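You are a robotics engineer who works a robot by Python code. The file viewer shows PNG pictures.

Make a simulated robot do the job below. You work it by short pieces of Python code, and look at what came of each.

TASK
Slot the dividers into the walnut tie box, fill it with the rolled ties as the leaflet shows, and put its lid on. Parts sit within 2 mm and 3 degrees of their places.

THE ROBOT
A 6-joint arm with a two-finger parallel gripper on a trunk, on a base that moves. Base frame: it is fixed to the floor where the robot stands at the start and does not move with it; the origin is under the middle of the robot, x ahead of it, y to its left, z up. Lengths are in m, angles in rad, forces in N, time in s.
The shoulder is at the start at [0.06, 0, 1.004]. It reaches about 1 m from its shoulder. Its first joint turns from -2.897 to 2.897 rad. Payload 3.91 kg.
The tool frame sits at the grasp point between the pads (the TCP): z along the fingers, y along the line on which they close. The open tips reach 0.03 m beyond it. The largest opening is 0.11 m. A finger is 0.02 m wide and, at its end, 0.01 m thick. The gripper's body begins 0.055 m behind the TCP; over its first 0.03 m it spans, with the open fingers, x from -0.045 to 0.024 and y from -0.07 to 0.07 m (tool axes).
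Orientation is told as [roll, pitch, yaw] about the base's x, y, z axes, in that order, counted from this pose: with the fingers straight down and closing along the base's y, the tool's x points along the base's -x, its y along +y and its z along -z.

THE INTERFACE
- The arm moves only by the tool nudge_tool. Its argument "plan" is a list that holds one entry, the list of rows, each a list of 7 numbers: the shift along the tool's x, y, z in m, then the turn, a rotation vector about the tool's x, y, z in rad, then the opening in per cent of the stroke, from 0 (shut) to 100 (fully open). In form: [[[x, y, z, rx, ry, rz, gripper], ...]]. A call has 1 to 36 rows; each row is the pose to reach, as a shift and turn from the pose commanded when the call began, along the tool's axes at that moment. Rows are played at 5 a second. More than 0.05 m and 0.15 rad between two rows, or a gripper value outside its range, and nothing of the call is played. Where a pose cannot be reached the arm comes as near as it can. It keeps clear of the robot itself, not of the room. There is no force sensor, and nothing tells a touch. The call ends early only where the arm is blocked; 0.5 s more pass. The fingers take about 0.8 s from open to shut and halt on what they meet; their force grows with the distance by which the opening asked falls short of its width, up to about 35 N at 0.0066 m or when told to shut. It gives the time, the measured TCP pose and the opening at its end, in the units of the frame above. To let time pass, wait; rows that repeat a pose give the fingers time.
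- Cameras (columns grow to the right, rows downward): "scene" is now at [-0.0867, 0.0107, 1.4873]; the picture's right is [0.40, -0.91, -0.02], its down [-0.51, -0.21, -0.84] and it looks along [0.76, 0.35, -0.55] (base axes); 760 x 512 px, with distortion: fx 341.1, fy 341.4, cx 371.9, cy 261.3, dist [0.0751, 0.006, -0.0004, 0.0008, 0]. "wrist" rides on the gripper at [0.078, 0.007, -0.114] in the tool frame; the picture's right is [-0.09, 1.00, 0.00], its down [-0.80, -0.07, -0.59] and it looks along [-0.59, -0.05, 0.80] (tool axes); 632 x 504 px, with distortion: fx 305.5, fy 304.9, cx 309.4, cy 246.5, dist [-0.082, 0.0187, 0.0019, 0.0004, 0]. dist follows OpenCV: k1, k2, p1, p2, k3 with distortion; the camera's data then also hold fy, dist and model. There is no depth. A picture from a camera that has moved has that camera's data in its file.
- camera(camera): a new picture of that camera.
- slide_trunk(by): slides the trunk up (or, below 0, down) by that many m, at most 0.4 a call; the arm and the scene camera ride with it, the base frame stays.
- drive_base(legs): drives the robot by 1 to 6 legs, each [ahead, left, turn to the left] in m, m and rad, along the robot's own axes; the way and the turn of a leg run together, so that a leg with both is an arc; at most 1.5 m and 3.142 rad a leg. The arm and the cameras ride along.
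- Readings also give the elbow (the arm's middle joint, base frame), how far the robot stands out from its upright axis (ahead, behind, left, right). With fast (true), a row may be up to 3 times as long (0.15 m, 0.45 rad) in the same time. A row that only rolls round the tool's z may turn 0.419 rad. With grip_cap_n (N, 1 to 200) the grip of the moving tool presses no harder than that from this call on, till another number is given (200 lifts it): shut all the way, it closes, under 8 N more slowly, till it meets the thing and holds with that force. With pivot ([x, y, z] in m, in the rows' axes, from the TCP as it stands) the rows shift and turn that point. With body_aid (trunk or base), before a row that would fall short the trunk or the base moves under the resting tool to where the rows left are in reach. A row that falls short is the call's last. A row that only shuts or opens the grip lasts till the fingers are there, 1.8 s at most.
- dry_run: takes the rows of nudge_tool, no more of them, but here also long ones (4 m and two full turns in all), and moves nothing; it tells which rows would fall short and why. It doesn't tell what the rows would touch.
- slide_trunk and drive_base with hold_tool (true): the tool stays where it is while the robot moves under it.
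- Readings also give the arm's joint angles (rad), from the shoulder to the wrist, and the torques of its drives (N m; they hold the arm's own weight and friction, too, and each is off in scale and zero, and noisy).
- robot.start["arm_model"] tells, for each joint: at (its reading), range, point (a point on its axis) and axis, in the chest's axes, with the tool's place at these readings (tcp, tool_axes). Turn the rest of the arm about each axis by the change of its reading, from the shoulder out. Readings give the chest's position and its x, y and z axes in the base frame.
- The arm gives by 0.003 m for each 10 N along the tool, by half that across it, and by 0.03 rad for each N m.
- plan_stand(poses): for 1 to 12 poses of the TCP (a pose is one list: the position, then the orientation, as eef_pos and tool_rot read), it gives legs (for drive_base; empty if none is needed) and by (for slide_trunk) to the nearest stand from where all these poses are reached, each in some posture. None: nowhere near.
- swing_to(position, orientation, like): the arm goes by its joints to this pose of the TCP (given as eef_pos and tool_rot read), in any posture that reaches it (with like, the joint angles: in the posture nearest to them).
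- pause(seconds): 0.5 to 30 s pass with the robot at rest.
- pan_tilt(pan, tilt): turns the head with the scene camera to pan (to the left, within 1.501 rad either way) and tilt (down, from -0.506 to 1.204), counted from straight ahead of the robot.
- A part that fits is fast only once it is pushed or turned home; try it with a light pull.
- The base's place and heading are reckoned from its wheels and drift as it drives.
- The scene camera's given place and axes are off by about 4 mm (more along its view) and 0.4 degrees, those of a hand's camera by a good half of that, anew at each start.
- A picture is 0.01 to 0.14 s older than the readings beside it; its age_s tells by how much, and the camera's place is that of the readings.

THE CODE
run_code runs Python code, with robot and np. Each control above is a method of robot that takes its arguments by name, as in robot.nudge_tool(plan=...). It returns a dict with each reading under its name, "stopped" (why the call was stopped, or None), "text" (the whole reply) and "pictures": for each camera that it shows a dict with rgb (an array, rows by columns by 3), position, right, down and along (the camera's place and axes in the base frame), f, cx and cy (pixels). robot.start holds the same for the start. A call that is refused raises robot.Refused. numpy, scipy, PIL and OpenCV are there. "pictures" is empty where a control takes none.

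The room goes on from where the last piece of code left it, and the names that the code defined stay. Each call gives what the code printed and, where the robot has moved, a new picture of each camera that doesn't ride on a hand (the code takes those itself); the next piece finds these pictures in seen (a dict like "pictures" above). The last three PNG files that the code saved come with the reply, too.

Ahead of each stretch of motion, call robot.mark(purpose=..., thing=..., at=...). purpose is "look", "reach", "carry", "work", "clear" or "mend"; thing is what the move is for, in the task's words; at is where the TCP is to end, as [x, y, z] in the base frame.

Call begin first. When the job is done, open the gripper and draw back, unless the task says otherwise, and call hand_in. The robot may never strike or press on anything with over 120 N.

Request:
begin()

```text
The code runs in /workdir/runs/start0.
clock: 0.0
eef_pos: [0.4916, -0.1209, 1.0813]
tool_rot: [0.001, -0.001, 0.004]
grip_width: 0.1099
joint angles: [0.077, 0.351, 0.0, 1.475, -0.016, 1.311, -0.073]
joint torques: [0.63, -14.71, -0.53, -9.33, -0.85, 0.06, -0.01]
elbow: [0.1565, -0.0084, 1.4256]
trunk travel left (down, up): [-0.419, 0.121]
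robot x, y, heading: [-0.0007, 0.0001, -0.0]
stands out: [0.537, 0.28, 0.279, 0.284]
chest position: [0.0004, -0.018, 1.0066]
chest axes: [[1.0, 0.0, -0.0008], [0.0, 0.9999, 0.0173], [0.0008, -0.0173, 0.9999]]
head pan, tilt: [0.415, 0.588]
at 0 s; pictures: scene
```

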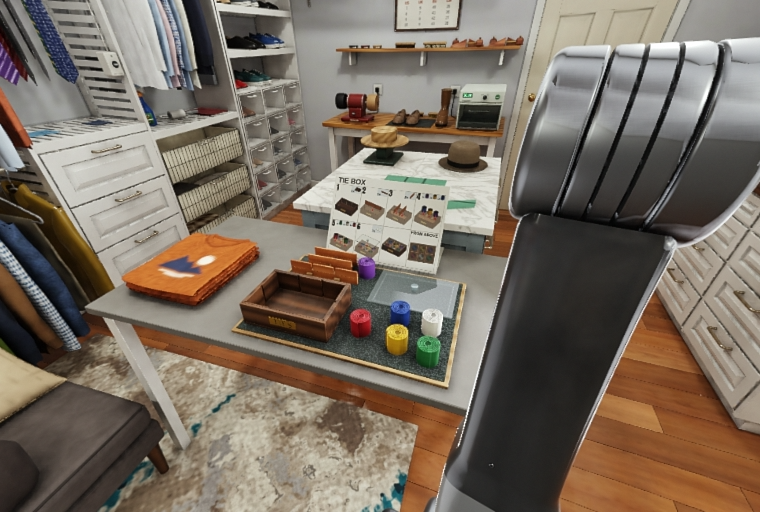

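```python
import numpy as np, cv2
from PIL import Image
print(robot.start.keys())
print(robot.start.get('text'))
print(robot.start['arm_model'])
r=robot.camera(camera='scene')
p=r['pictures']['scene']
print({k:v for k,v in p.items() if k!='rgb'})
im=Image.fromarray(p['rgb'])
im.crop((220,160,480,400)).resize((1300,1200),Image.BICUBIC).save('a.png')
r=robot.camera(camera='wrist')
w=r['pictures']['wrist']
print({k:v for k,v in w.items() if k!='rgb'})
Image.fromarray(w['rgb']).resize((1264,1008),Image.BICUBIC).save('b.png')
```

```text
dict_keys(['stopped', 'text', 'clock', 'eef_pos', 'tool_rot', 'grip_width', 'joint angles', 'joint torques', 'elbow', 'trunk travel left (down, up)', 'robot x, y, heading', 'stands out', 'chest position', 'chest axes', 'head pan, tilt', 'pictures', 'arm_model'])
clock: 0.0
eef_pos: [0.4916, -0.1209, 1.0813]
tool_rot: [0.001, -0.001, 0.004]
grip_width: 0.1099
joint angles: [0.077, 0.351, 0.0, 1.475, -0.016, 1.311, -0.073]
joint torques: [0.63, -14.71, -0.53, -9.33, -0.85, 0.06, -0.01]
elbow: [0.1565, -0.0084, 1.4256]
trunk travel left (down, up): [-0.419, 0.121]
robot x, y, heading: [-0.0007, 0.0001, -0.0]
stands out: [0.537, 0.28, 0.279, 0.284]
chest position: [0.0004, -0.018, 1.0066]
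chest axes: [[1.0, 0.0, -0.0008], [0.0, 0.9999, 0.0173], [0.0008, -0.0173, 0.9999]]
head pan, tilt: [0.415, 0.588]
{'at': [0.07627, 0.35099, 0.0, 1.4755, -0.01623, 1.31127, -0.0733], 'range': [[-2.86234, 2.86234], [-1.46608, 2.05949], [0.0, 0.0], [0.03491, 2.6529], [-2.86234, 2.86234], [-2.00713, 2.00713], [-3.00197, 3.00197]], 'point': [[0.0594, 0.0142, -0.1825], [0.0592, 0.0173, -0.0025], [0.1034, 0.016, 0.1187], [0.1595, 0.0169, 0.4186], [0.2581, 0.008, 0.3413], [0.4896, -0.076, 0.282], [0.4898, -0.0783, 0.2121]], 'axis': [[0.0008, -0.0173, -0.9999], [0.0762, 0.9969, -0.0171], [0.0, 0.0, 0.0], [0.0762, 0.9969, -0.0171], [0.9648, -0.0781, -0.251], [0.0722, 0.9969, -0.0328], [0.0033, -0.0331, -0.9994]], 'slides': [False, False, False, False, False, False, False], 'tcp': [0.4903, -0.0828, 0.0771], 'tool_axes': [[-1.0, -0.0012, -0.0033], [-0.0011, 0.9995, -0.0331], [0.0033, -0.0331, -0.9994]]}
{'position': array([-0.0867,  0.0107,  1.4873]), 'right': array([ 0.4038, -0.9147, -0.0161]), 'down': array([-0.5079, -0.2096, -0.8355]), 'along': array([ 0.7609,  0.3456, -0.5492]), 'f': 341.1, 'cx': 371.9, 'cy': 261.3, 'fy': 341.4, 'dist': array([ 0.0751,  0.006 , -0.0004,  0.0008,  0.    ]), 'model': 'radial', 'age_s': 0.042}
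{'position': array([ 0.415 , -0.1133,  1.196 ]), 'right': array([8.740e-02, 9.962e-01, 5.000e-04]), 'down': array([ 0.8003, -0.0705,  0.5955]), 'along': array([ 0.5933, -0.0515, -0.8034]), 'f': 305.5, 'cx': 309.4, 'cy': 246.5, 'fy': 304.9, 'dist': array([-0.082 ,  0.0187,  0.0019,  0.0004,  0.    ]), 'model': 'radial', 'age_s': 0.038}
at 0 s; pictures: a.png, b.png
```

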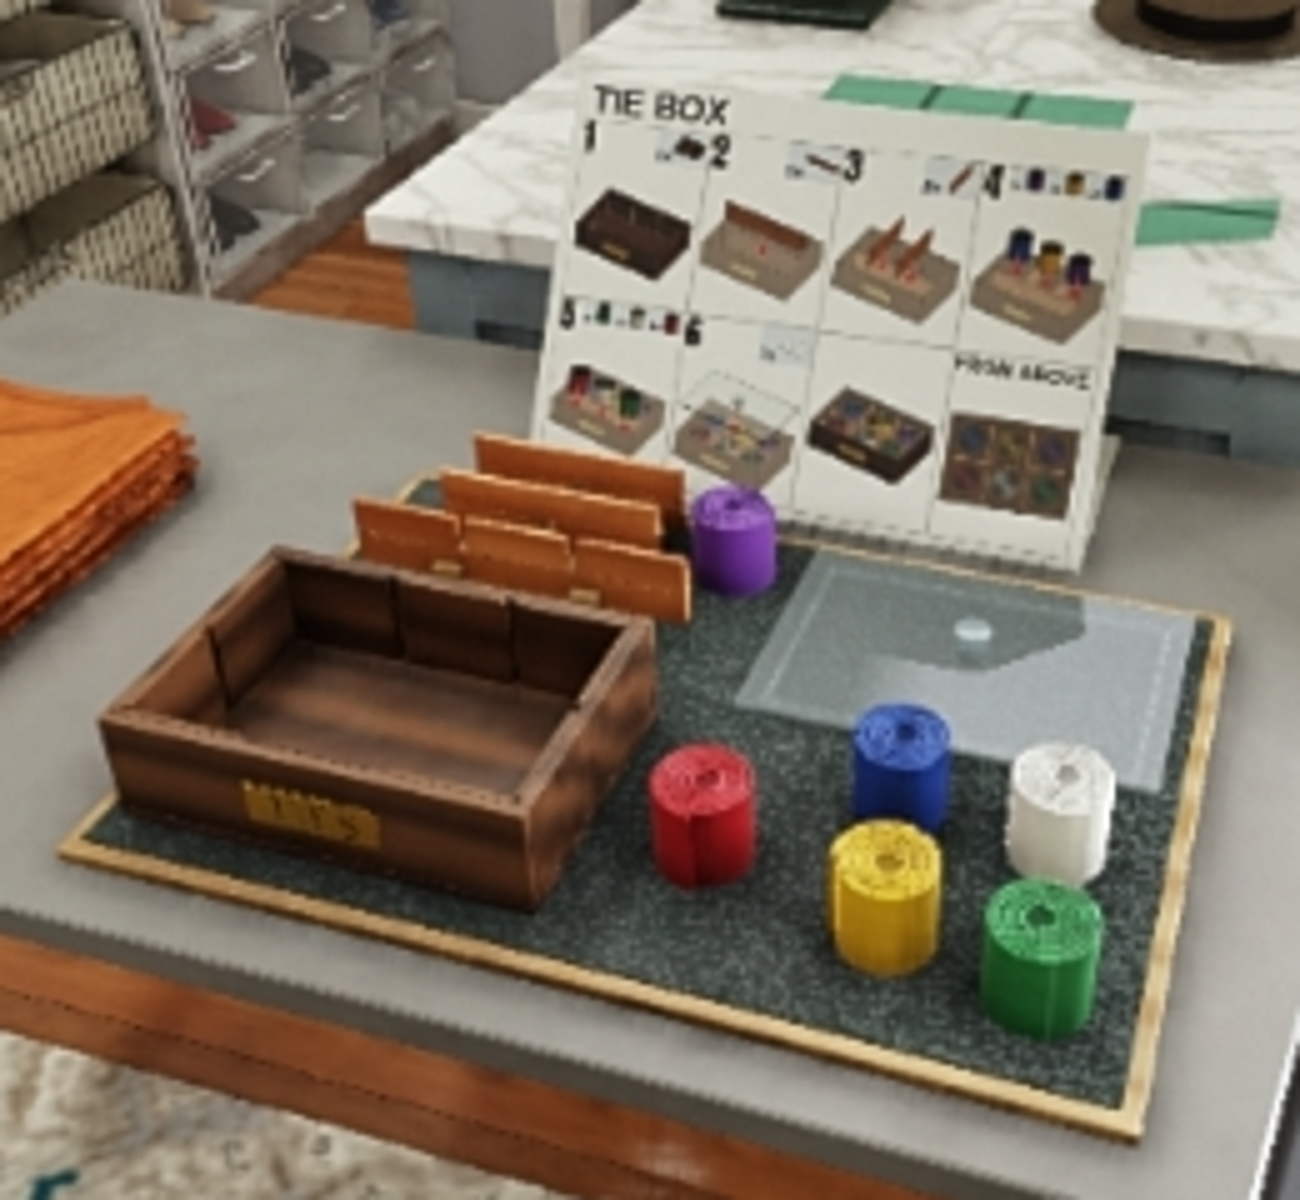

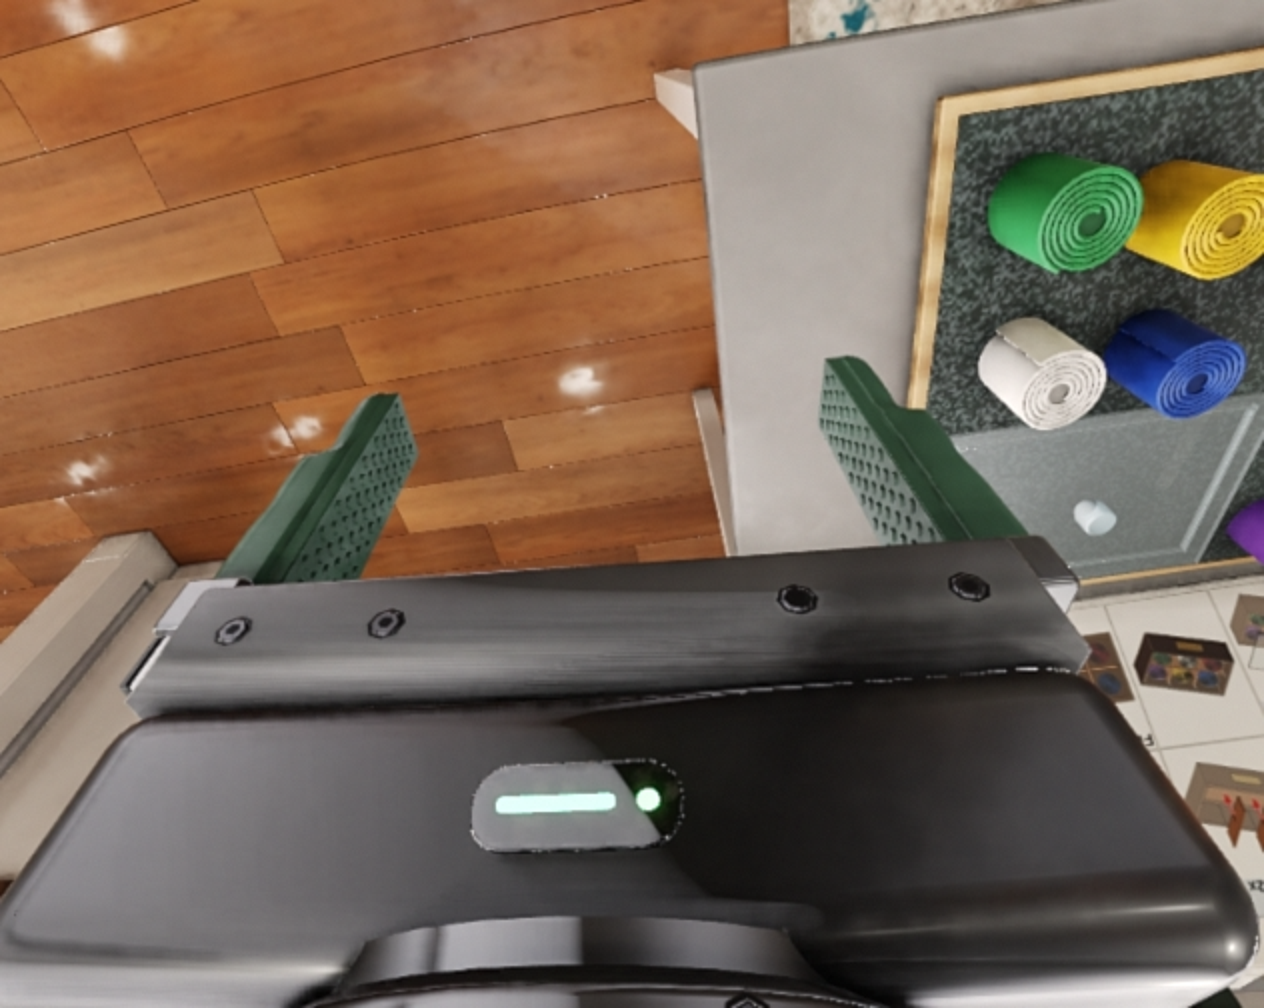

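```python
from scipy.spatial.transform import Rotation as Rot
def Kof(p): return np.array([[p['f'],0,p['cx']],[0,p['fy'],p['cy']],[0,0,1.]])
def Rof(p):
    M=np.array([p['right'],p['down'],p['along']]).T
    U,_,V=np.linalg.svd(M); return U@V
def ray(p,uv):
    uv=np.array(uv,float).reshape(-1,1,2)
    n=cv2.undistortPointsIter(uv,Kof(p),np.array(p['dist'],float),None,None,(3,50,1e-9)).reshape(-1,2)
    d=np.c_[n,np.ones(len(n))]@Rof(p).T
    return d/np.linalg.norm(d,axis=1)[:,None]
def onz(p,uv,z):
    d=ray(p,uv); o=np.array(p['position']); t=(z-o[2])/d[:,2]
    return (o+d*t[:,None]).squeeze()
def proj(p,X):
    X=np.array(X,float).reshape(-1,3); c=(X-np.array(p['position']))@Rof(p)
    return cv2.projectPoints(c,np.zeros(3),np.zeros(3),Kof(p),np.array(p['dist'],float))[0].reshape(-1,2).squeeze()
def tri(obs):
    A=np.zeros((3,3));b=np.zeros(3)
    for p,uv in obs:
        d=ray(p,uv)[0];M=np.eye(3)-np.outer(d,d);A+=M;b+=M@np.array(p['position'])
    X=np.linalg.solve(A,b)
    return X,[np.round(proj(p,X)-np.array(uv),2) for p,uv in obs]
S0=p;W0=w
sc=lambda x,y:(220+(x+.5)/5-.5,160+(y+.5)/5-.5)
wc=lambda x,y:((x+.5)/2-.5,(y+.5)/2-.5)
np.set_printoptions(precision=4,suppress=True)
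for n,a,b in [('green',(1043,915),(1093,222)),('yellow',(887,859),(1232,229)),('white',(1067,774),(1059,392)),('blue',(908,732),(1197,383)),('mat',(1140,1128),(940,97)),('knob',(972,629),(1099,519))]:
    print(n,tri([(S0,sc(*a)),(W0,wc(*b))]))
# average multiple frames of scene for leaflet
ims=[robot.camera(camera='scene')['pictures']['scene']['rgb'].astype(float) for i in range(8)]
av=np.mean(ims,0).astype(np.uint8)
Image.fromarray(av).crop((320,170,455,280)).resize((1350,1100),Image.LANCZOS).save('a.png')
Image.fromarray(av).crop((230,235,390,350)).resize((1440,1035),Image.LANCZOS).save('b.png')
```

```text
green (array([0.502 , 0.1325, 0.8633]), [array([-0.05, -0.11]), array([-0.21, -0.16])])
yellow (array([0.5102, 0.2157, 0.8607]), [array([-0.05, -0.17]), array([-0.32, -0.26])])
white (array([0.6067, 0.1486, 0.8608]), [array([-0.  , -0.01]), array([-0.02, -0.02])])
blue (array([0.605 , 0.2383, 0.8621]), [array([-0.04, -0.2 ]), array([-0.31, -0.35])])
mat (array([0.4448, 0.0651, 0.8068]), [array([0.61, 0.8 ]), array([1.68, 0.86])])
knob (array([0.7414, 0.2436, 0.8342]), [array([0.03, 0.29]), array([0.33, 0.49])])
at 0 s; pictures: a.png, b.png
```

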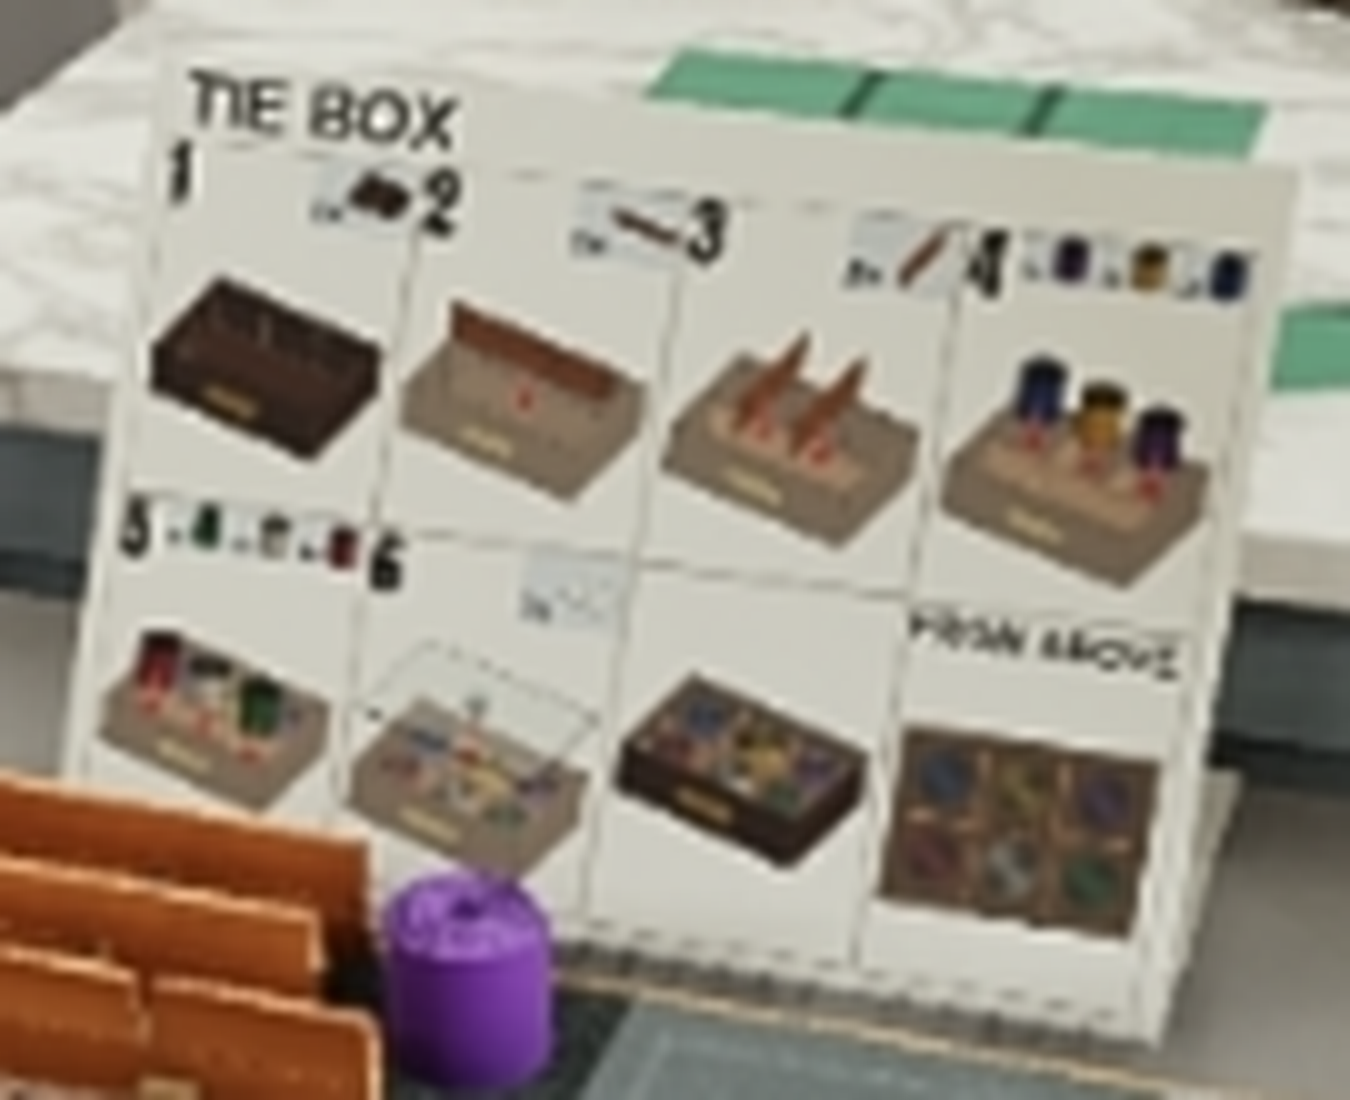

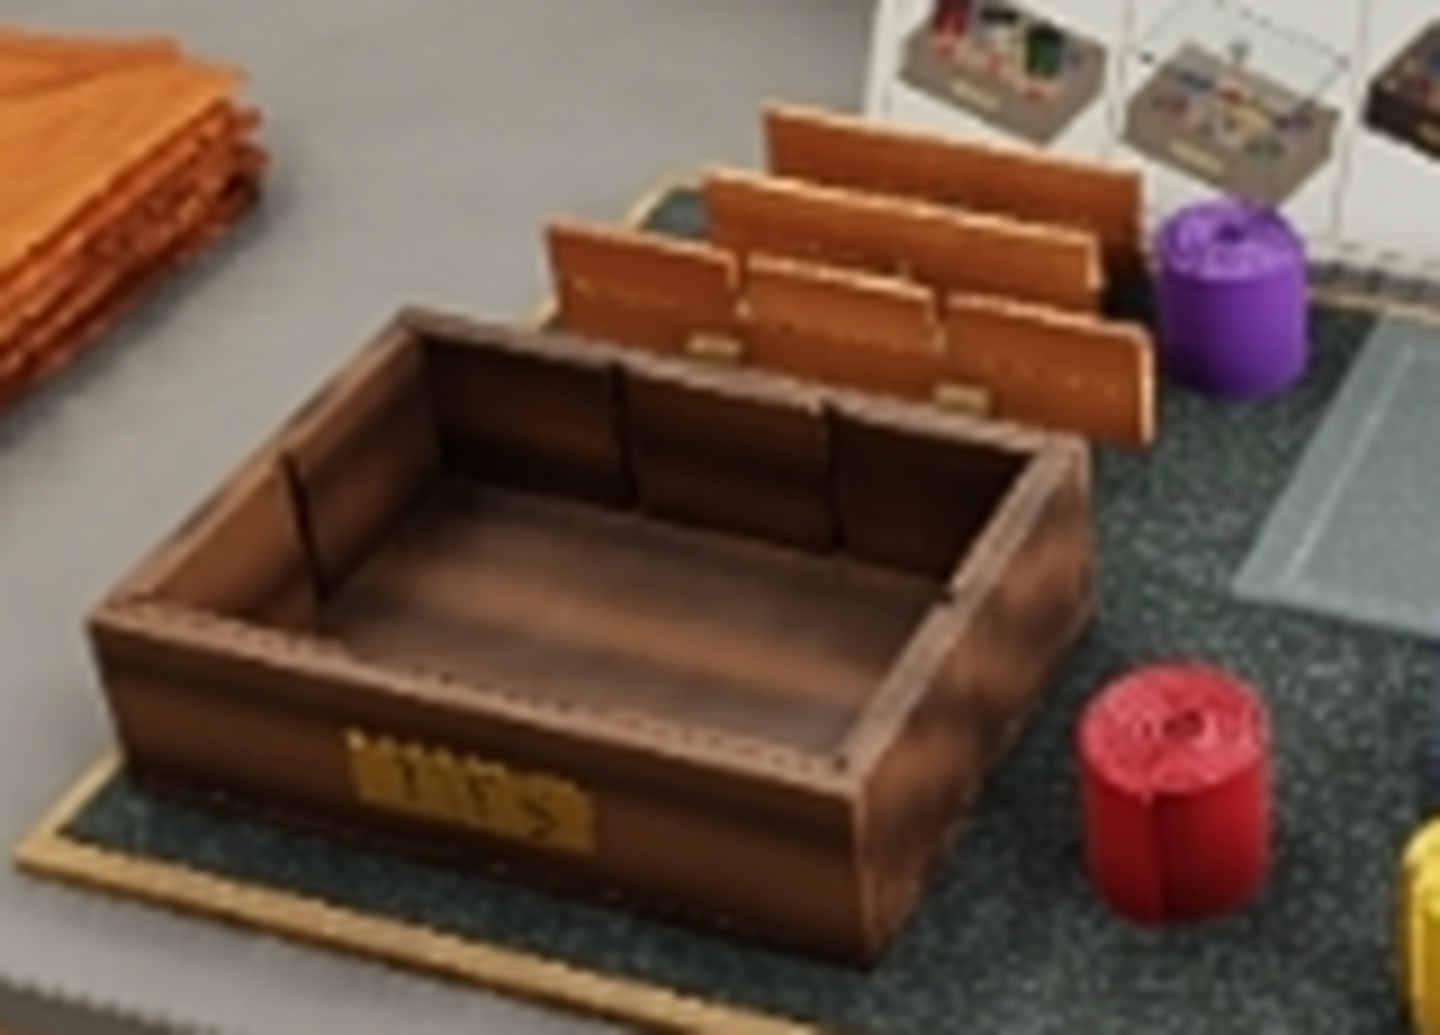

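```python
bc=lambda x,y:(230+(x+.5)/9-.5,235+(y+.5)/9-.5)
for z in (0.86,0.87,0.88):
    print(z)
    C=onz(S0,[bc(88,620),bc(855,795),bc(1085,437),bc(408,308)],z);print(C, np.linalg.norm(C-np.roll(C,1,0),axis=1))
print('bottom',onz(S0,[bc(125,780),bc(870,965),bc(1092,615)],0.806))
for z in (0.85,0.86):
  for a,b in [((548,225),(1148,328)),((705,170),(1095,235)),((765,103),(1142,172))]:
    C=onz(S0,[bc(*a),bc(*b)],z);print(z,C.ravel(),np.linalg.norm(C[0]-C[1]))
print(onz(S0,[bc(1152,443)],0.808))
print('purple',onz(S0,bc(1232,235),.862),'red',onz(S0,bc(1182,725),.862))
print('lid',onz(S0,[sc(737,703),sc(1162,788),sc(1195,622),sc(822,555)],0.815))
print('leaflet',onz(S0,[sc(1080,572),sc(530,470)],0.80))
print('table',onz(S0,[(86,309),(465,410),(233,216)],0.80))
```

```text
0.86
[[0.442  0.6637 0.86  ]
 [0.4655 0.4016 0.86  ]
 [0.646  0.418  0.86  ]
 [0.6216 0.6791 0.86  ]] [0.1802 0.2632 0.1813 0.2622]
0.87
[[0.4336 0.6533 0.87  ]
 [0.4567 0.3954 0.87  ]
 [0.6344 0.4115 0.87  ]
 [0.6103 0.6684 0.87  ]] [0.1773 0.259  0.1784 0.258 ]
0.88
[[0.4252 0.6429 0.88  ]
 [0.4479 0.3891 0.88  ]
 [0.6227 0.405  0.88  ]
 [0.599  0.6578 0.88  ]] [0.1745 0.2548 0.1756 0.2538]
bottom [[0.4305 0.6539 0.806 ]
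 [0.4524 0.3943 0.806 ]
 [0.6201 0.4053 0.806 ]]
0.85 [0.6993 0.6752 0.85   0.7251 0.4331 0.85  ] 0.24350180129687546
0.85 [0.756  0.6415 0.85   0.7729 0.4786 0.85  ] 0.1637195227899683
0.85 [0.8093 0.6471 0.85   0.8202 0.4819 0.85  ] 0.16557533537503158
0.86 [0.6869 0.6648 0.86   0.7124 0.4265 0.86  ] 0.23968096650483295
0.86 [0.7428 0.6316 0.86   0.7594 0.4713 0.86  ] 0.16115056746610257
0.86 [0.7952 0.6371 0.86   0.806  0.4745 0.86  ] 0.16297726012985614
[0.713  0.4274 0.808 ]
purple [0.7762 0.4226 0.862 ] red [0.5274 0.3252 0.862 ]
lid [[0.6411 0.3602 0.815 ]
 [0.6671 0.1064 0.815 ]
 [0.8295 0.1218 0.815 ]
 [0.8073 0.3717 0.815 ]]
leaflet [[0.8764 0.2081 0.8   ]
 [0.847  0.6279 0.8   ]]
table [[0.3067 1.1227 0.8   ]
 [0.4054 0.0193 0.8   ]
 [0.9679 1.1856 0.8   ]]
at 0 s; pictures: none, as the robot has not moved
```

```python
print('chair leg',onz(S0,(163,472),0),'seat',onz(S0,[(163,425),(140,402),(60,512),(70,375)],0.42))
print('table leg left',onz(S0,(185,448),0),'dresser',onz(S0,[(737,428),(660,305)],0))
print('table corner',onz(W0,wc(696,66),0.80),'leg',onz(W0,wc(668,85),0.0))
poses=[[0.80,0.56,0.86,0,0,1.65],[0.80,0.56,0.98,0,0,1.65],[0.53,0.53,0.86,0,0,1.65],[0.53,0.57,0.86,0,0,0.09],[0.50,0.13,0.86,0,0,0.09],[0.74,0.24,0.85,0,0,0.09],[0.776,0.42,0.86,0,0,0.09]]
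print(robot.plan_stand(poses=poses))
Image.fromarray(av).resize((1520,1024),Image.LANCZOS).save('a.png')
```

```text
chair leg [0.2423 1.1014 0.    ] seat [[ 0.2478  0.9194  0.42  ]
 [ 0.2785  1.0658  0.42  ]
 [-0.0078  0.9548  0.42  ]
 [ 0.2671  1.4052  0.42  ]]
table leg left [0.3411 1.0994 0.    ] dresser [[ 1.3861 -1.0056  0.    ]
 [ 2.2046 -0.9148  0.    ]]
table corner [ 0.4207 -0.0716  0.8   ] leg [ 0.4563 -0.0348  0.    ]
{'stopped': None, 'text': 'legs: [[0.225, 0.225, 0.0]]\nby: 0.1', 'legs': [[0.225, 0.225, 0.0]], 'by': 0.1, 'pictures': {}}
at 0 s; pictures: scene, a.png
```

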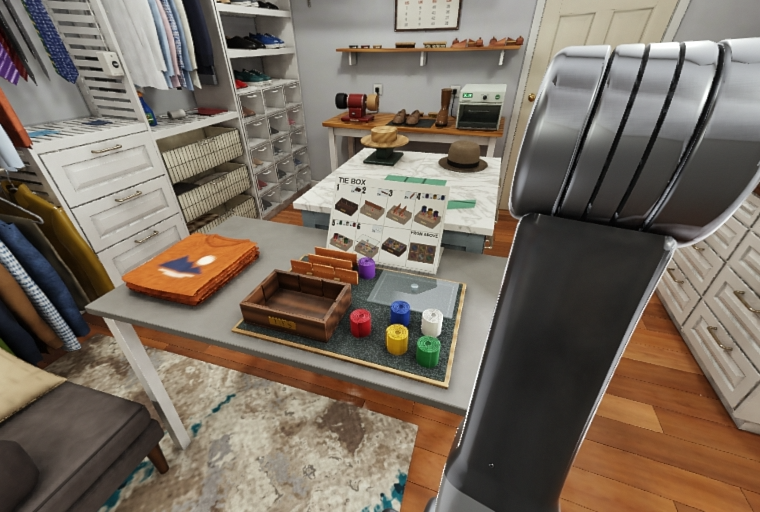

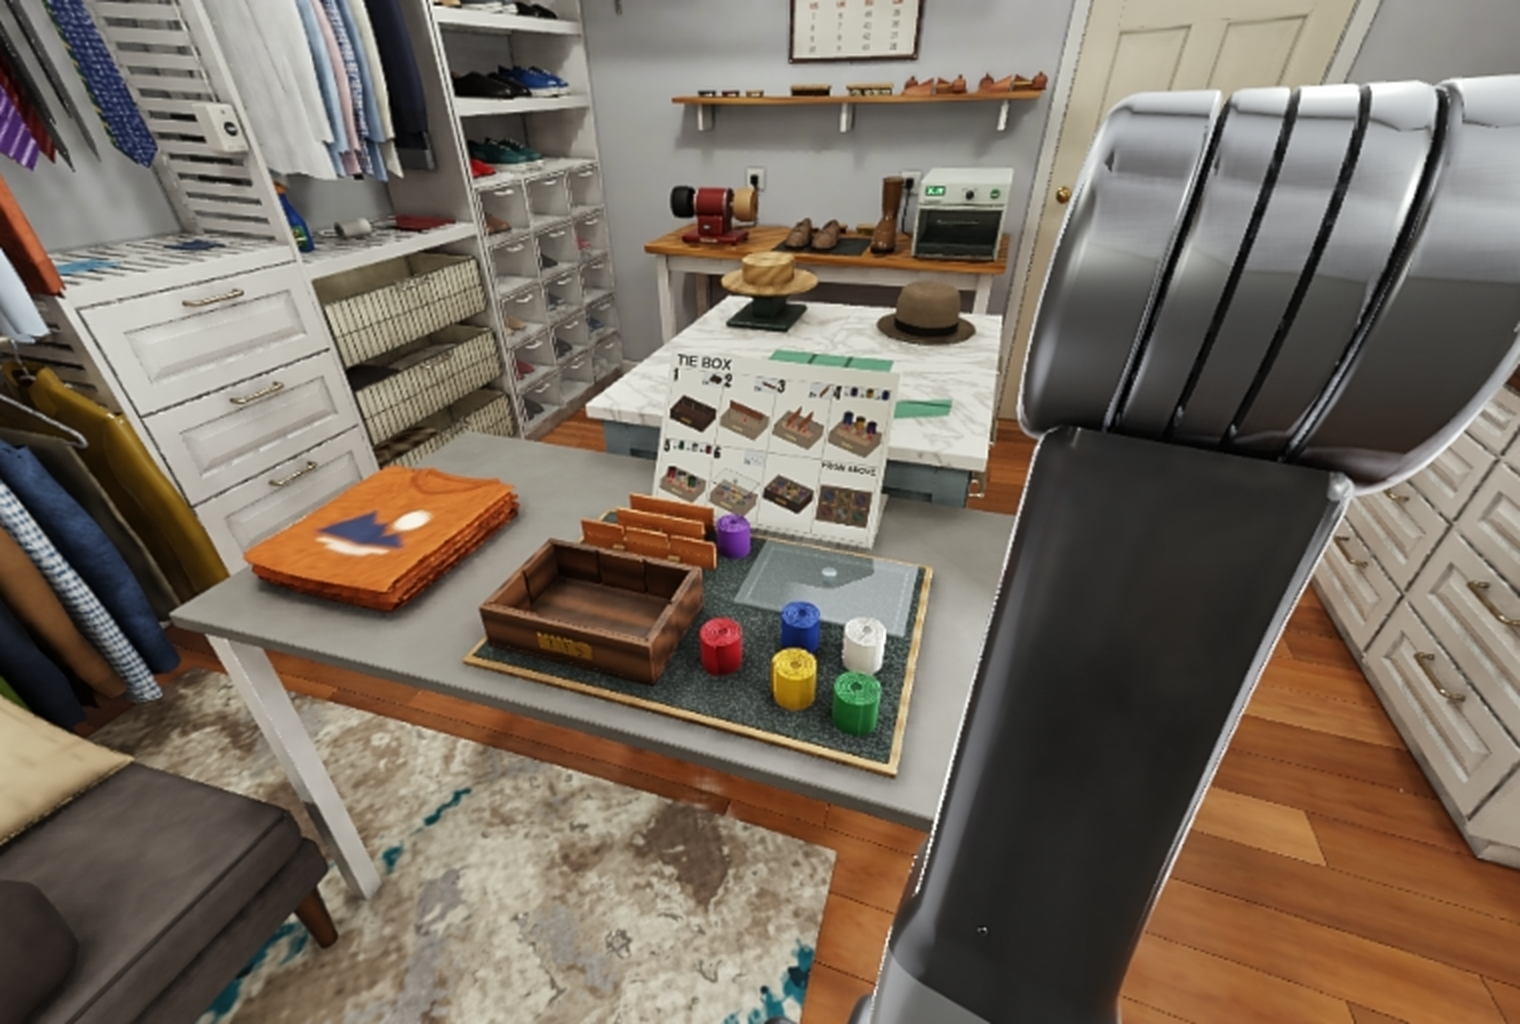

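```python
from scipy.optimize import least_squares
AM=robot.start['arm_model']
q0=np.array(AM['at']);PT=np.array(AM['point']);AX=np.array(AM['axis']);RNG=np.array(AM['range'])
def fk(q):
    R=np.eye(3);t=np.zeros(3);pts=[]
    for i in range(7):
        pts.append(R@PT[i]+t)
        if i==2: continue
        Ri=Rot.from_rotvec(AX[i]/np.linalg.norm(AX[i])*(q[i]-q0[i])).as_matrix()
        t=R@(PT[i]-Ri@PT[i])+t;R=R@Ri
    return R@np.array(AM['tcp'])+t,R@np.array(AM['tool_axes']).T,np.array(pts)
R0=np.diag([-1.,1,-1])
def Rtool(rpy): return Rot.from_euler('xyz',rpy).as_matrix()@R0
def rpy_of(R): return Rot.from_matrix(R@R0.T).as_euler('xyz')
def ik(pos,R,cp,cR,qi=None):
    pl=cR.T@(np.array(pos)-cp);Rl=cR.T@R
    idx=[0,1,3,4,5,6]
    def full(x):
        q=np.zeros(7);q[idx]=x;return q
    def f(x):
        a,b,_=fk(full(x));return np.r_[a-pl,0.2*Rot.from_matrix(b@Rl.T).as_rotvec()]
    if qi is None:
        qi=q0.copy();qi[0]=-np.arctan2(pl[1],pl[0])-0.15
        qi[6]=np.clip(-rpy_of(Rl)[2]-qi[0],-2.9,2.9)
    s=least_squares(f,np.array(qi)[idx],bounds=(RNG[idx,0],RNG[idx,1]))
    return full(s.x),np.linalg.norm(s.fun)
cR0=np.array(robot.start['chest axes']).T;cp0=np.array(robot.start['chest position'])
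def segd(a,b,c,d):
    t=np.linspace(0,1,40)[:,None];return np.linalg.norm((a+(b-a)*t)[:,None]-(c+(d-c)*t)[None],axis=2).min()
for bx,by,h in [(0.07,0.36,0.0),(0.07,0.30,-0.5),(0.08,0.36,-0.8),(0.08,0.36,-1.0),(0.07,0.42,0.9)]:
    Rz=Rot.from_euler('z',h).as_matrix();cp=Rz@cp0+[bx,by,0];cR=Rz@cR0
    pa=Rz@np.array([-0.17,-0.026,1.487])+[bx,by,0]
    d=np.array([0.6,0.45,1.487])-pa;cam=pa+0.09*d/np.linalg.norm(d)
    print('stand',bx,by,h,'pan',np.arctan2(d[1],d[0])-h)
    for P in poses+[[0.80,0.56,0.86,0,0,-1.48],[0.53,0.53,0.86,0,0,-1.48]]:
        q,e=ik(P[:3],Rtool(P[3:]),cp,cR);_,_,pts=fk(q);pts=pts@cR.T+cp
        el2=pts[3]+cR@(Rot.from_rotvec(AX[0]*(q[0]-q0[0])).as_matrix()@(-0.08*AX[1]))
        print('  ',P,q.round(2),round(e,4),'clr',round(segd(cam,np.array(P[:3]),pts[1],pts[3]),3),round(segd(cam,np.array(P[:3]),el2,pts[5]),3))
```

```text
stand 0.07 0.36 0.0 pan 0.16422189362065973
   [0.8, 0.56, 0.86, 0, 0, 1.65] [-0.38  1.15  0.    0.75 -0.    1.25 -1.27] 0.0 clr 0.016 0.117
   [0.8, 0.56, 0.98, 0, 0, 1.65] [-0.38  1.03  0.    0.63 -0.    1.48 -1.27] 0.0 clr 0.013 0.09
   [0.53, 0.53, 0.86, 0, 0, 1.65] [-0.55  0.68  0.    1.75 -0.    0.71 -1.1 ] 0.0 clr 0.009 0.138
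   [0.53, 0.57, 0.86, 0, 0, 0.09] [-0.63  0.71  0.    1.69 -0.    0.74  0.54] 0.0 clr 0.015 0.14
   [0.5, 0.13, 0.86, 0, 0, 0.09] [ 0.4   0.68  0.    1.74 -0.    0.72 -0.49] 0.0 clr 0.066 0.136
   [0.74, 0.24, 0.85, 0, 0, 0.09] [ 0.09  0.99  0.    1.11 -0.    1.04 -0.18] 0.0 clr 0.044 0.151
   [0.776, 0.42, 0.86, 0, 0, 0.09] [-0.19  1.03  0.    0.99 -0.    1.12  0.1 ] 0.0 clr 0.024 0.141
   [0.8, 0.56, 0.86, 0, 0, -1.48] [-0.38  1.15  0.    0.75 -0.    1.25  1.86] 0.0 clr 0.016 0.117
   [0.53, 0.53, 0.86, 0, 0, -1.48] [-0.55  0.68  0.    1.74 -0.    0.71  2.03] 0.0 clr 0.009 0.138
stand 0.07 0.3 -0.5 pan 0.6312646564598737
   [0.8, 0.56, 0.86, 0, 0, 1.65] [-0.99  1.25  0.    0.53 -0.    1.36 -1.16] 0.0 clr 0.038 0.117
   [0.8, 0.56, 0.98, 0, 0, 1.65] [-0.99  1.15  0.    0.39 -0.    1.6  -1.16] 0.0 clr 0.033 0.103
   [0.53, 0.53, 0.86, 0, 0, 1.65] [-1.2   0.75  0.    1.6  -0.    0.8  -0.95] 0.0 clr 0.066 0.136
   [0.53, 0.57, 0.86, 0, 0, 0.09] [-1.26  0.78  0.    1.52 -0.    0.83  0.67] 0.0 clr 0.068 0.138
   [0.5, 0.13, 0.86, 0, 0, 0.09] [-0.31  0.64  0.    1.84 -0.    0.66 -0.28] 0.0 clr 0.01 0.136
   [0.74, 0.24, 0.85, 0, 0, 0.09] [-0.56  0.99  0.    1.12 -0.    1.03 -0.03] 0.0 clr 0.027 0.157
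   [0.776, 0.42, 0.86, 0, 0, 0.09] [-0.82  1.08  0.    0.89 -0.    1.17  0.23] 0.0 clr 0.04 0.146
   [0.8, 0.56, 0.86, 0, 0, -1.48] [-0.99  1.25  0.    0.53 -0.    1.36  1.97] 0.0 clr 0.038 0.117
   [0.53, 0.53, 0.86, 0, 0, -1.48] [-1.2   0.75  0.    1.59 -0.    0.8   2.18] 0.0 clr 0.066 0.136
stand 0.08 0.36 -0.8 pan 0.7789464347475707
   [0.8, 0.56, 0.86, 0, 0, 1.65] [-1.23  1.2   0.    0.63 -0.    1.31 -1.22] 0.0 clr 0.055 0.126
   [0.8, 0.56, 0.98, 0, 0, 1.65] [-1.23  1.1   0.    0.5  -0.    1.54 -1.22] 0.0 clr 0.051 0.115
   [0.53, 0.53, 0.86, 0, 0, 1.65] [-1.42  0.72  0.    1.67 -0.    0.76 -1.03] 0.0 clr 0.08 0.128
   [0.53, 0.57, 0.86, 0, 0, 0.09] [-1.49  0.75  0.    1.6  -0.    0.79  0.6 ] 0.0 clr 0.08 0.129
   [0.5, 0.13, 0.86, 0, 0, 0.09] [-0.5   0.66  0.    1.78 -0.    0.69 -0.39] 0.0 clr 0.031 0.138
   [0.74, 0.24, 0.85, 0, 0, 0.09] [-0.78  1.    0.    1.1  -0.    1.04 -0.11] 0.0 clr 0.048 0.155
   [0.776, 0.42, 0.86, 0, 0, 0.09] [-1.05  1.06  0.    0.93 -0.    1.15  0.16] 0.0 clr 0.058 0.147
   [0.8, 0.56, 0.86, 0, 0, -1.48] [-1.23  1.2   0.    0.63 -0.    1.31  1.91] 0.0 clr 0.055 0.126
   [0.53, 0.53, 0.86, 0, 0, -1.48] [-1.42  0.72  0.    1.66 -0.    0.76  2.1 ] 0.0 clr 0.08 0.128
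stand 0.08 0.36 -1.0 pan 0.9385336041338768
   [0.8, 0.56, 0.86, 0, 0, 1.65] [-1.44  1.24  0.    0.56 -0.    1.35 -1.21] 0.0 clr 0.06 0.121
   [0.8, 0.56, 0.98, 0, 0, 1.65] [-1.44  1.14  0.    0.42 -0.    1.58 -1.21] 0.0 clr 0.057 0.112
   [0.53, 0.53, 0.86, 0, 0, 1.65] [-1.62  0.74  0.    1.63 -0.    0.78 -1.03] 0.0 clr 0.089 0.124
   [0.53, 0.57, 0.86, 0, 0, 0.09] [-1.69  0.77  0.    1.56 -0.    0.81  0.6 ] 0.0 clr 0.087 0.125
   [0.5, 0.13, 0.86, 0, 0, 0.09] [-0.72  0.67  0.    1.77 -0.    0.7  -0.37] 0.0 clr 0.055 0.138
   [0.74, 0.24, 0.85, 0, 0, 0.09] [-0.99  1.01  0.    1.06 -0.    1.06 -0.1 ] 0.0 clr 0.065 0.153
   [0.776, 0.42, 0.86, 0, 0, 0.09] [-1.26  1.09  0.    0.88 -0.    1.18  0.17] 0.0 clr 0.07 0.143
   [0.8, 0.56, 0.86, 0, 0, -1.48] [-1.44  1.24  0.    0.56 -0.    1.35  1.92] 0.0 clr 0.06 0.121
   [0.53, 0.53, 0.86, 0, 0, -1.48] [-1.62  0.74  0.    1.63 -0.    0.78  2.1 ] 0.0 clr 0.089 0.124
stand 0.07 0.42 0.9 pan -0.6164113468266681
   [0.8, 0.56, 0.86, 0, 0, 1.65] [ 0.67  1.14  0.    0.75 -0.    1.24 -1.42] 0.0 clr 0.113 0.085
   [0.8, 0.56, 0.98, 0, 0, 1.65] [ 0.67  1.03  0.    0.64 -0.    1.47 -1.42] 0.0 clr 0.112 0.056
   [0.53, 0.53, 0.86, 0, 0, 1.65] [ 0.6   0.67  0.    1.77 -0.    0.7  -1.35] 0.0 clr 0.114 0.13
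   [0.53, 0.57, 0.86, 0, 0, 0.09] [ 0.51  0.68  0.    1.75 -0.    0.71  0.3 ] 0.0 clr 0.109 0.133
   [0.5, 0.13, 0.86, 0, 0, 0.09] [ 1.48  0.8   0.    1.49 -0.    0.85 -0.67] 0.0 clr 0.128 0.1
   [0.74, 0.24, 0.85, 0, 0, 0.09] [ 1.15  1.09  0.    0.89 -0.    1.16 -0.34] 0.0 clr 0.125 0.083
   [0.776, 0.42, 0.86, 0, 0, 0.09] [ 0.87  1.08  0.    0.89 -0.    1.17 -0.06] 0.0 clr 0.121 0.095
   [0.8, 0.56, 0.86, 0, 0, -1.48] [ 0.67  1.14  0.    0.75 -0.    1.24  1.71] 0.0 clr 0.113 0.085
   [0.53, 0.53, 0.86, 0, 0, -1.48] [ 0.6   0.67  0.    1.77 -0.    0.7   1.78] 0.0 clr 0.114 0.13
at 0 s; pictures: none, as the robot has not moved
```

```python
robot.mark(purpose='reach',thing='long divider',at=[0.515,0.605,1.08])
r=robot.drive_base(legs=[[0.191,0.344,0.7]])
print(r['text'])
robot.mark(purpose='look',thing='walnut tie box',at=list(map(float,r['eef_pos'])))
r=robot.pan_tilt(pan=-0.48,tilt=0.75)
print(r['text'])
def grab(cam,n=4):
    rs=[robot.camera(camera=cam) for i in range(n)]
    p=dict(rs[-1]['pictures'][cam]);p['rgb']=np.mean([x['pictures'][cam]['rgb'].astype(float) for x in rs],0).round().astype(np.uint8)
    p['r']={k:v for k,v in rs[-1].items() if k!='pictures'}
    return p
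def show(p,name,box=None,s=2,gamma=1.0):
    a=p['rgb'] if isinstance(p,dict) else p
    if gamma!=1: a=(255*(a/255.)**gamma).astype(np.uint8)
    im=Image.fromarray(a)
    if box: im=im.crop(box)
    im.resize((int(im.width*s),int(im.height*s)),Image.BICUBIC).save(name)
W1=grab('wrist');S1=grab('scene')
show(W1,'a.png');print(W1['r'])
```

```text
clock: 2.8
eef_pos: [0.5156, 0.604, 1.0867]
tool_rot: [0.005, 0.0, 0.699]
grip_width: 0.1099
joint angles: [0.124, 0.361, 0.0, 1.459, 0.002, 1.319, -0.126]
joint torques: [0.5, -14.49, -0.59, -9.05, -0.87, -0.03, 0.02]
elbow: [0.1967, 0.4698, 1.4231]
trunk travel left (down, up): [-0.419, 0.121]
robot x, y, heading: [0.066, 0.378, 0.705]
stands out: [0.54, 0.28, 0.28, 0.28]
chest position: [0.0639, 0.3789, 1.0098]
chest axes: [[0.7654, 0.6435, -0.0008], [-0.6435, 0.7654, 0.0002], [0.0007, 0.0004, 1.0]]
head pan, tilt: [0.415, 0.588]
clock: 4.4
eef_pos: [0.5167, 0.6031, 1.0893]
tool_rot: [0.005, 0.0, 0.699]
grip_width: 0.1099
joint angles: [0.124, 0.358, 0.0, 1.452, 0.002, 1.33, -0.126]
joint torques: [0.84, -14.99, -0.52, -9.35, -0.87, 0.06, -0.01]
elbow: [0.1945, 0.4714, 1.4266]
trunk travel left (down, up): [-0.419, 0.121]
robot x, y, heading: [0.066, 0.378, 0.705]
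stands out: [0.54, 0.28, 0.28, 0.28]
chest position: [0.064, 0.3789, 1.0098]
chest axes: [[0.7655, 0.6435, -0.0008], [-0.6435, 0.7655, 0.0003], [0.0008, 0.0003, 1.0]]
head pan, tilt: [-0.478, 0.75]
{'stopped': None, 'text': 'taken', 'taken': ''}
at 4 s; pictures: scene, a.png
```

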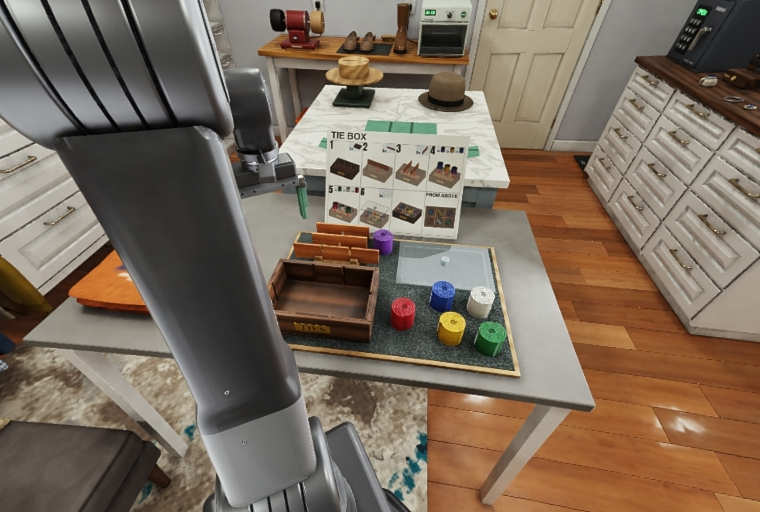

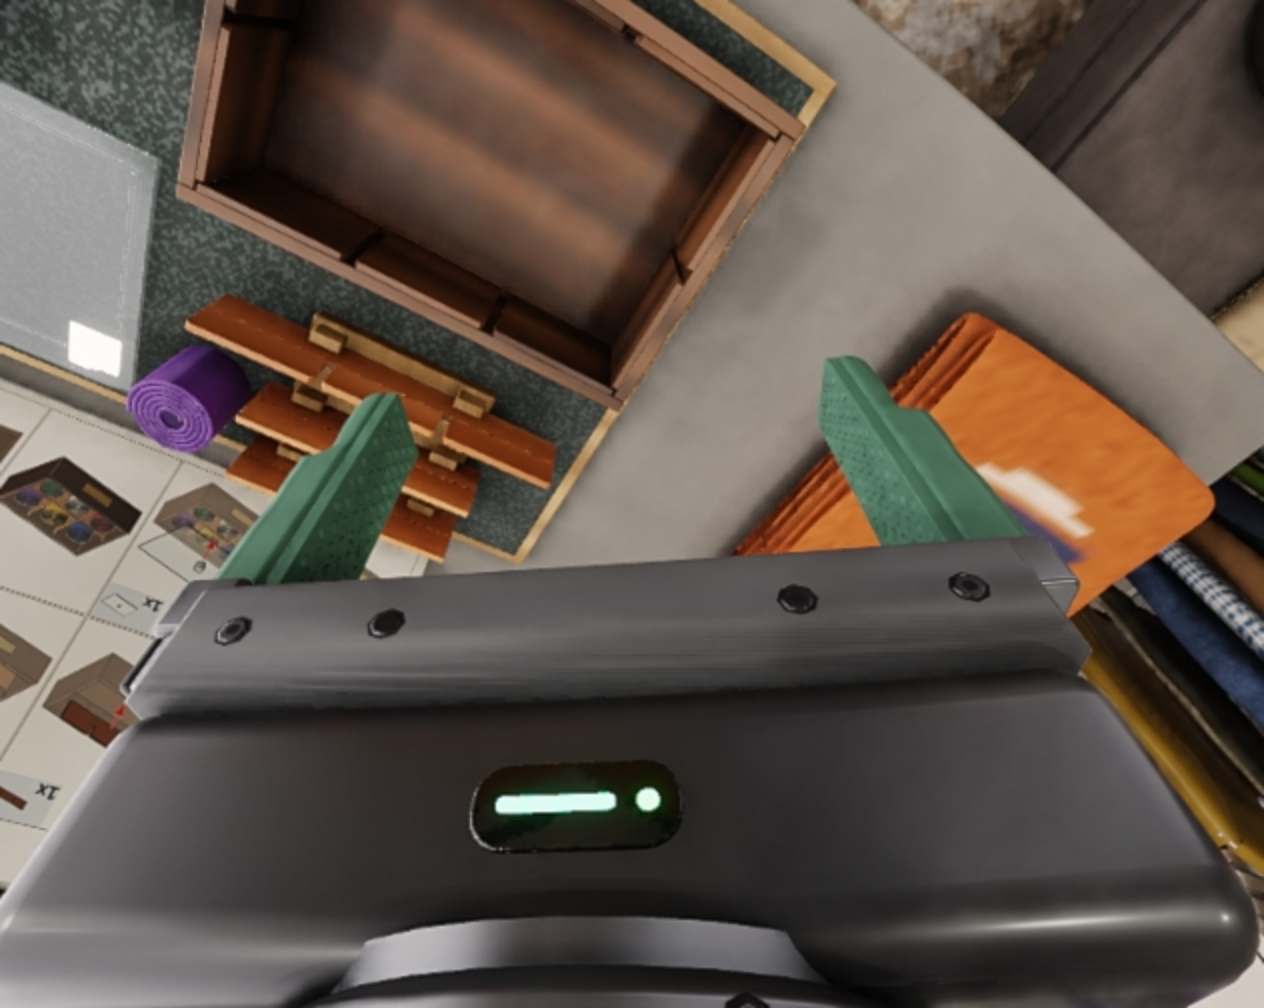

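```python
W1=grab('wrist',8);S1=grab('scene',8)
print({k:v for k,v in W1.items() if k!='rgb'})
print({k:v for k,v in S1.items() if k!='rgb'})
show(W1,'a.png',(70,0,430,220),4,0.7)
show(W1,'b.png',(50,130,300,300),6,0.8)
show(S1,'c.png',(260,120,480,350),6,0.8)
```

```text
{'position': array([0.4523, 0.558 , 1.2031]), 'right': array([-0.574 ,  0.8188,  0.0011]), 'down': array([0.6576, 0.4603, 0.5964]), 'along': array([ 0.4879,  0.3431, -0.8027]), 'f': 305.5, 'cx': 309.4, 'cy': 246.5, 'fy': 304.9, 'dist': array([-0.082 ,  0.0187,  0.0019,  0.0004,  0.    ]), 'model': 'radial', 'age_s': 0.023, 'r': {'stopped': None, 'text': 'taken', 'taken': ''}}
{'position': array([0.0165, 0.287 , 1.4752]), 'right': array([ 0.2188, -0.9758,  0.0001]), 'down': array([-0.6663, -0.1495, -0.7305]), 'along': array([ 0.7128,  0.1597, -0.6829]), 'f': 341.1, 'cx': 371.9, 'cy': 261.3, 'fy': 341.4, 'dist': array([ 0.0751,  0.006 , -0.0004,  0.0008,  0.    ]), 'model': 'radial', 'age_s': 0.026, 'r': {'stopped': None, 'text': 'taken', 'taken': ''}}
at 4 s; pictures: a.png, b.png, c.png
```

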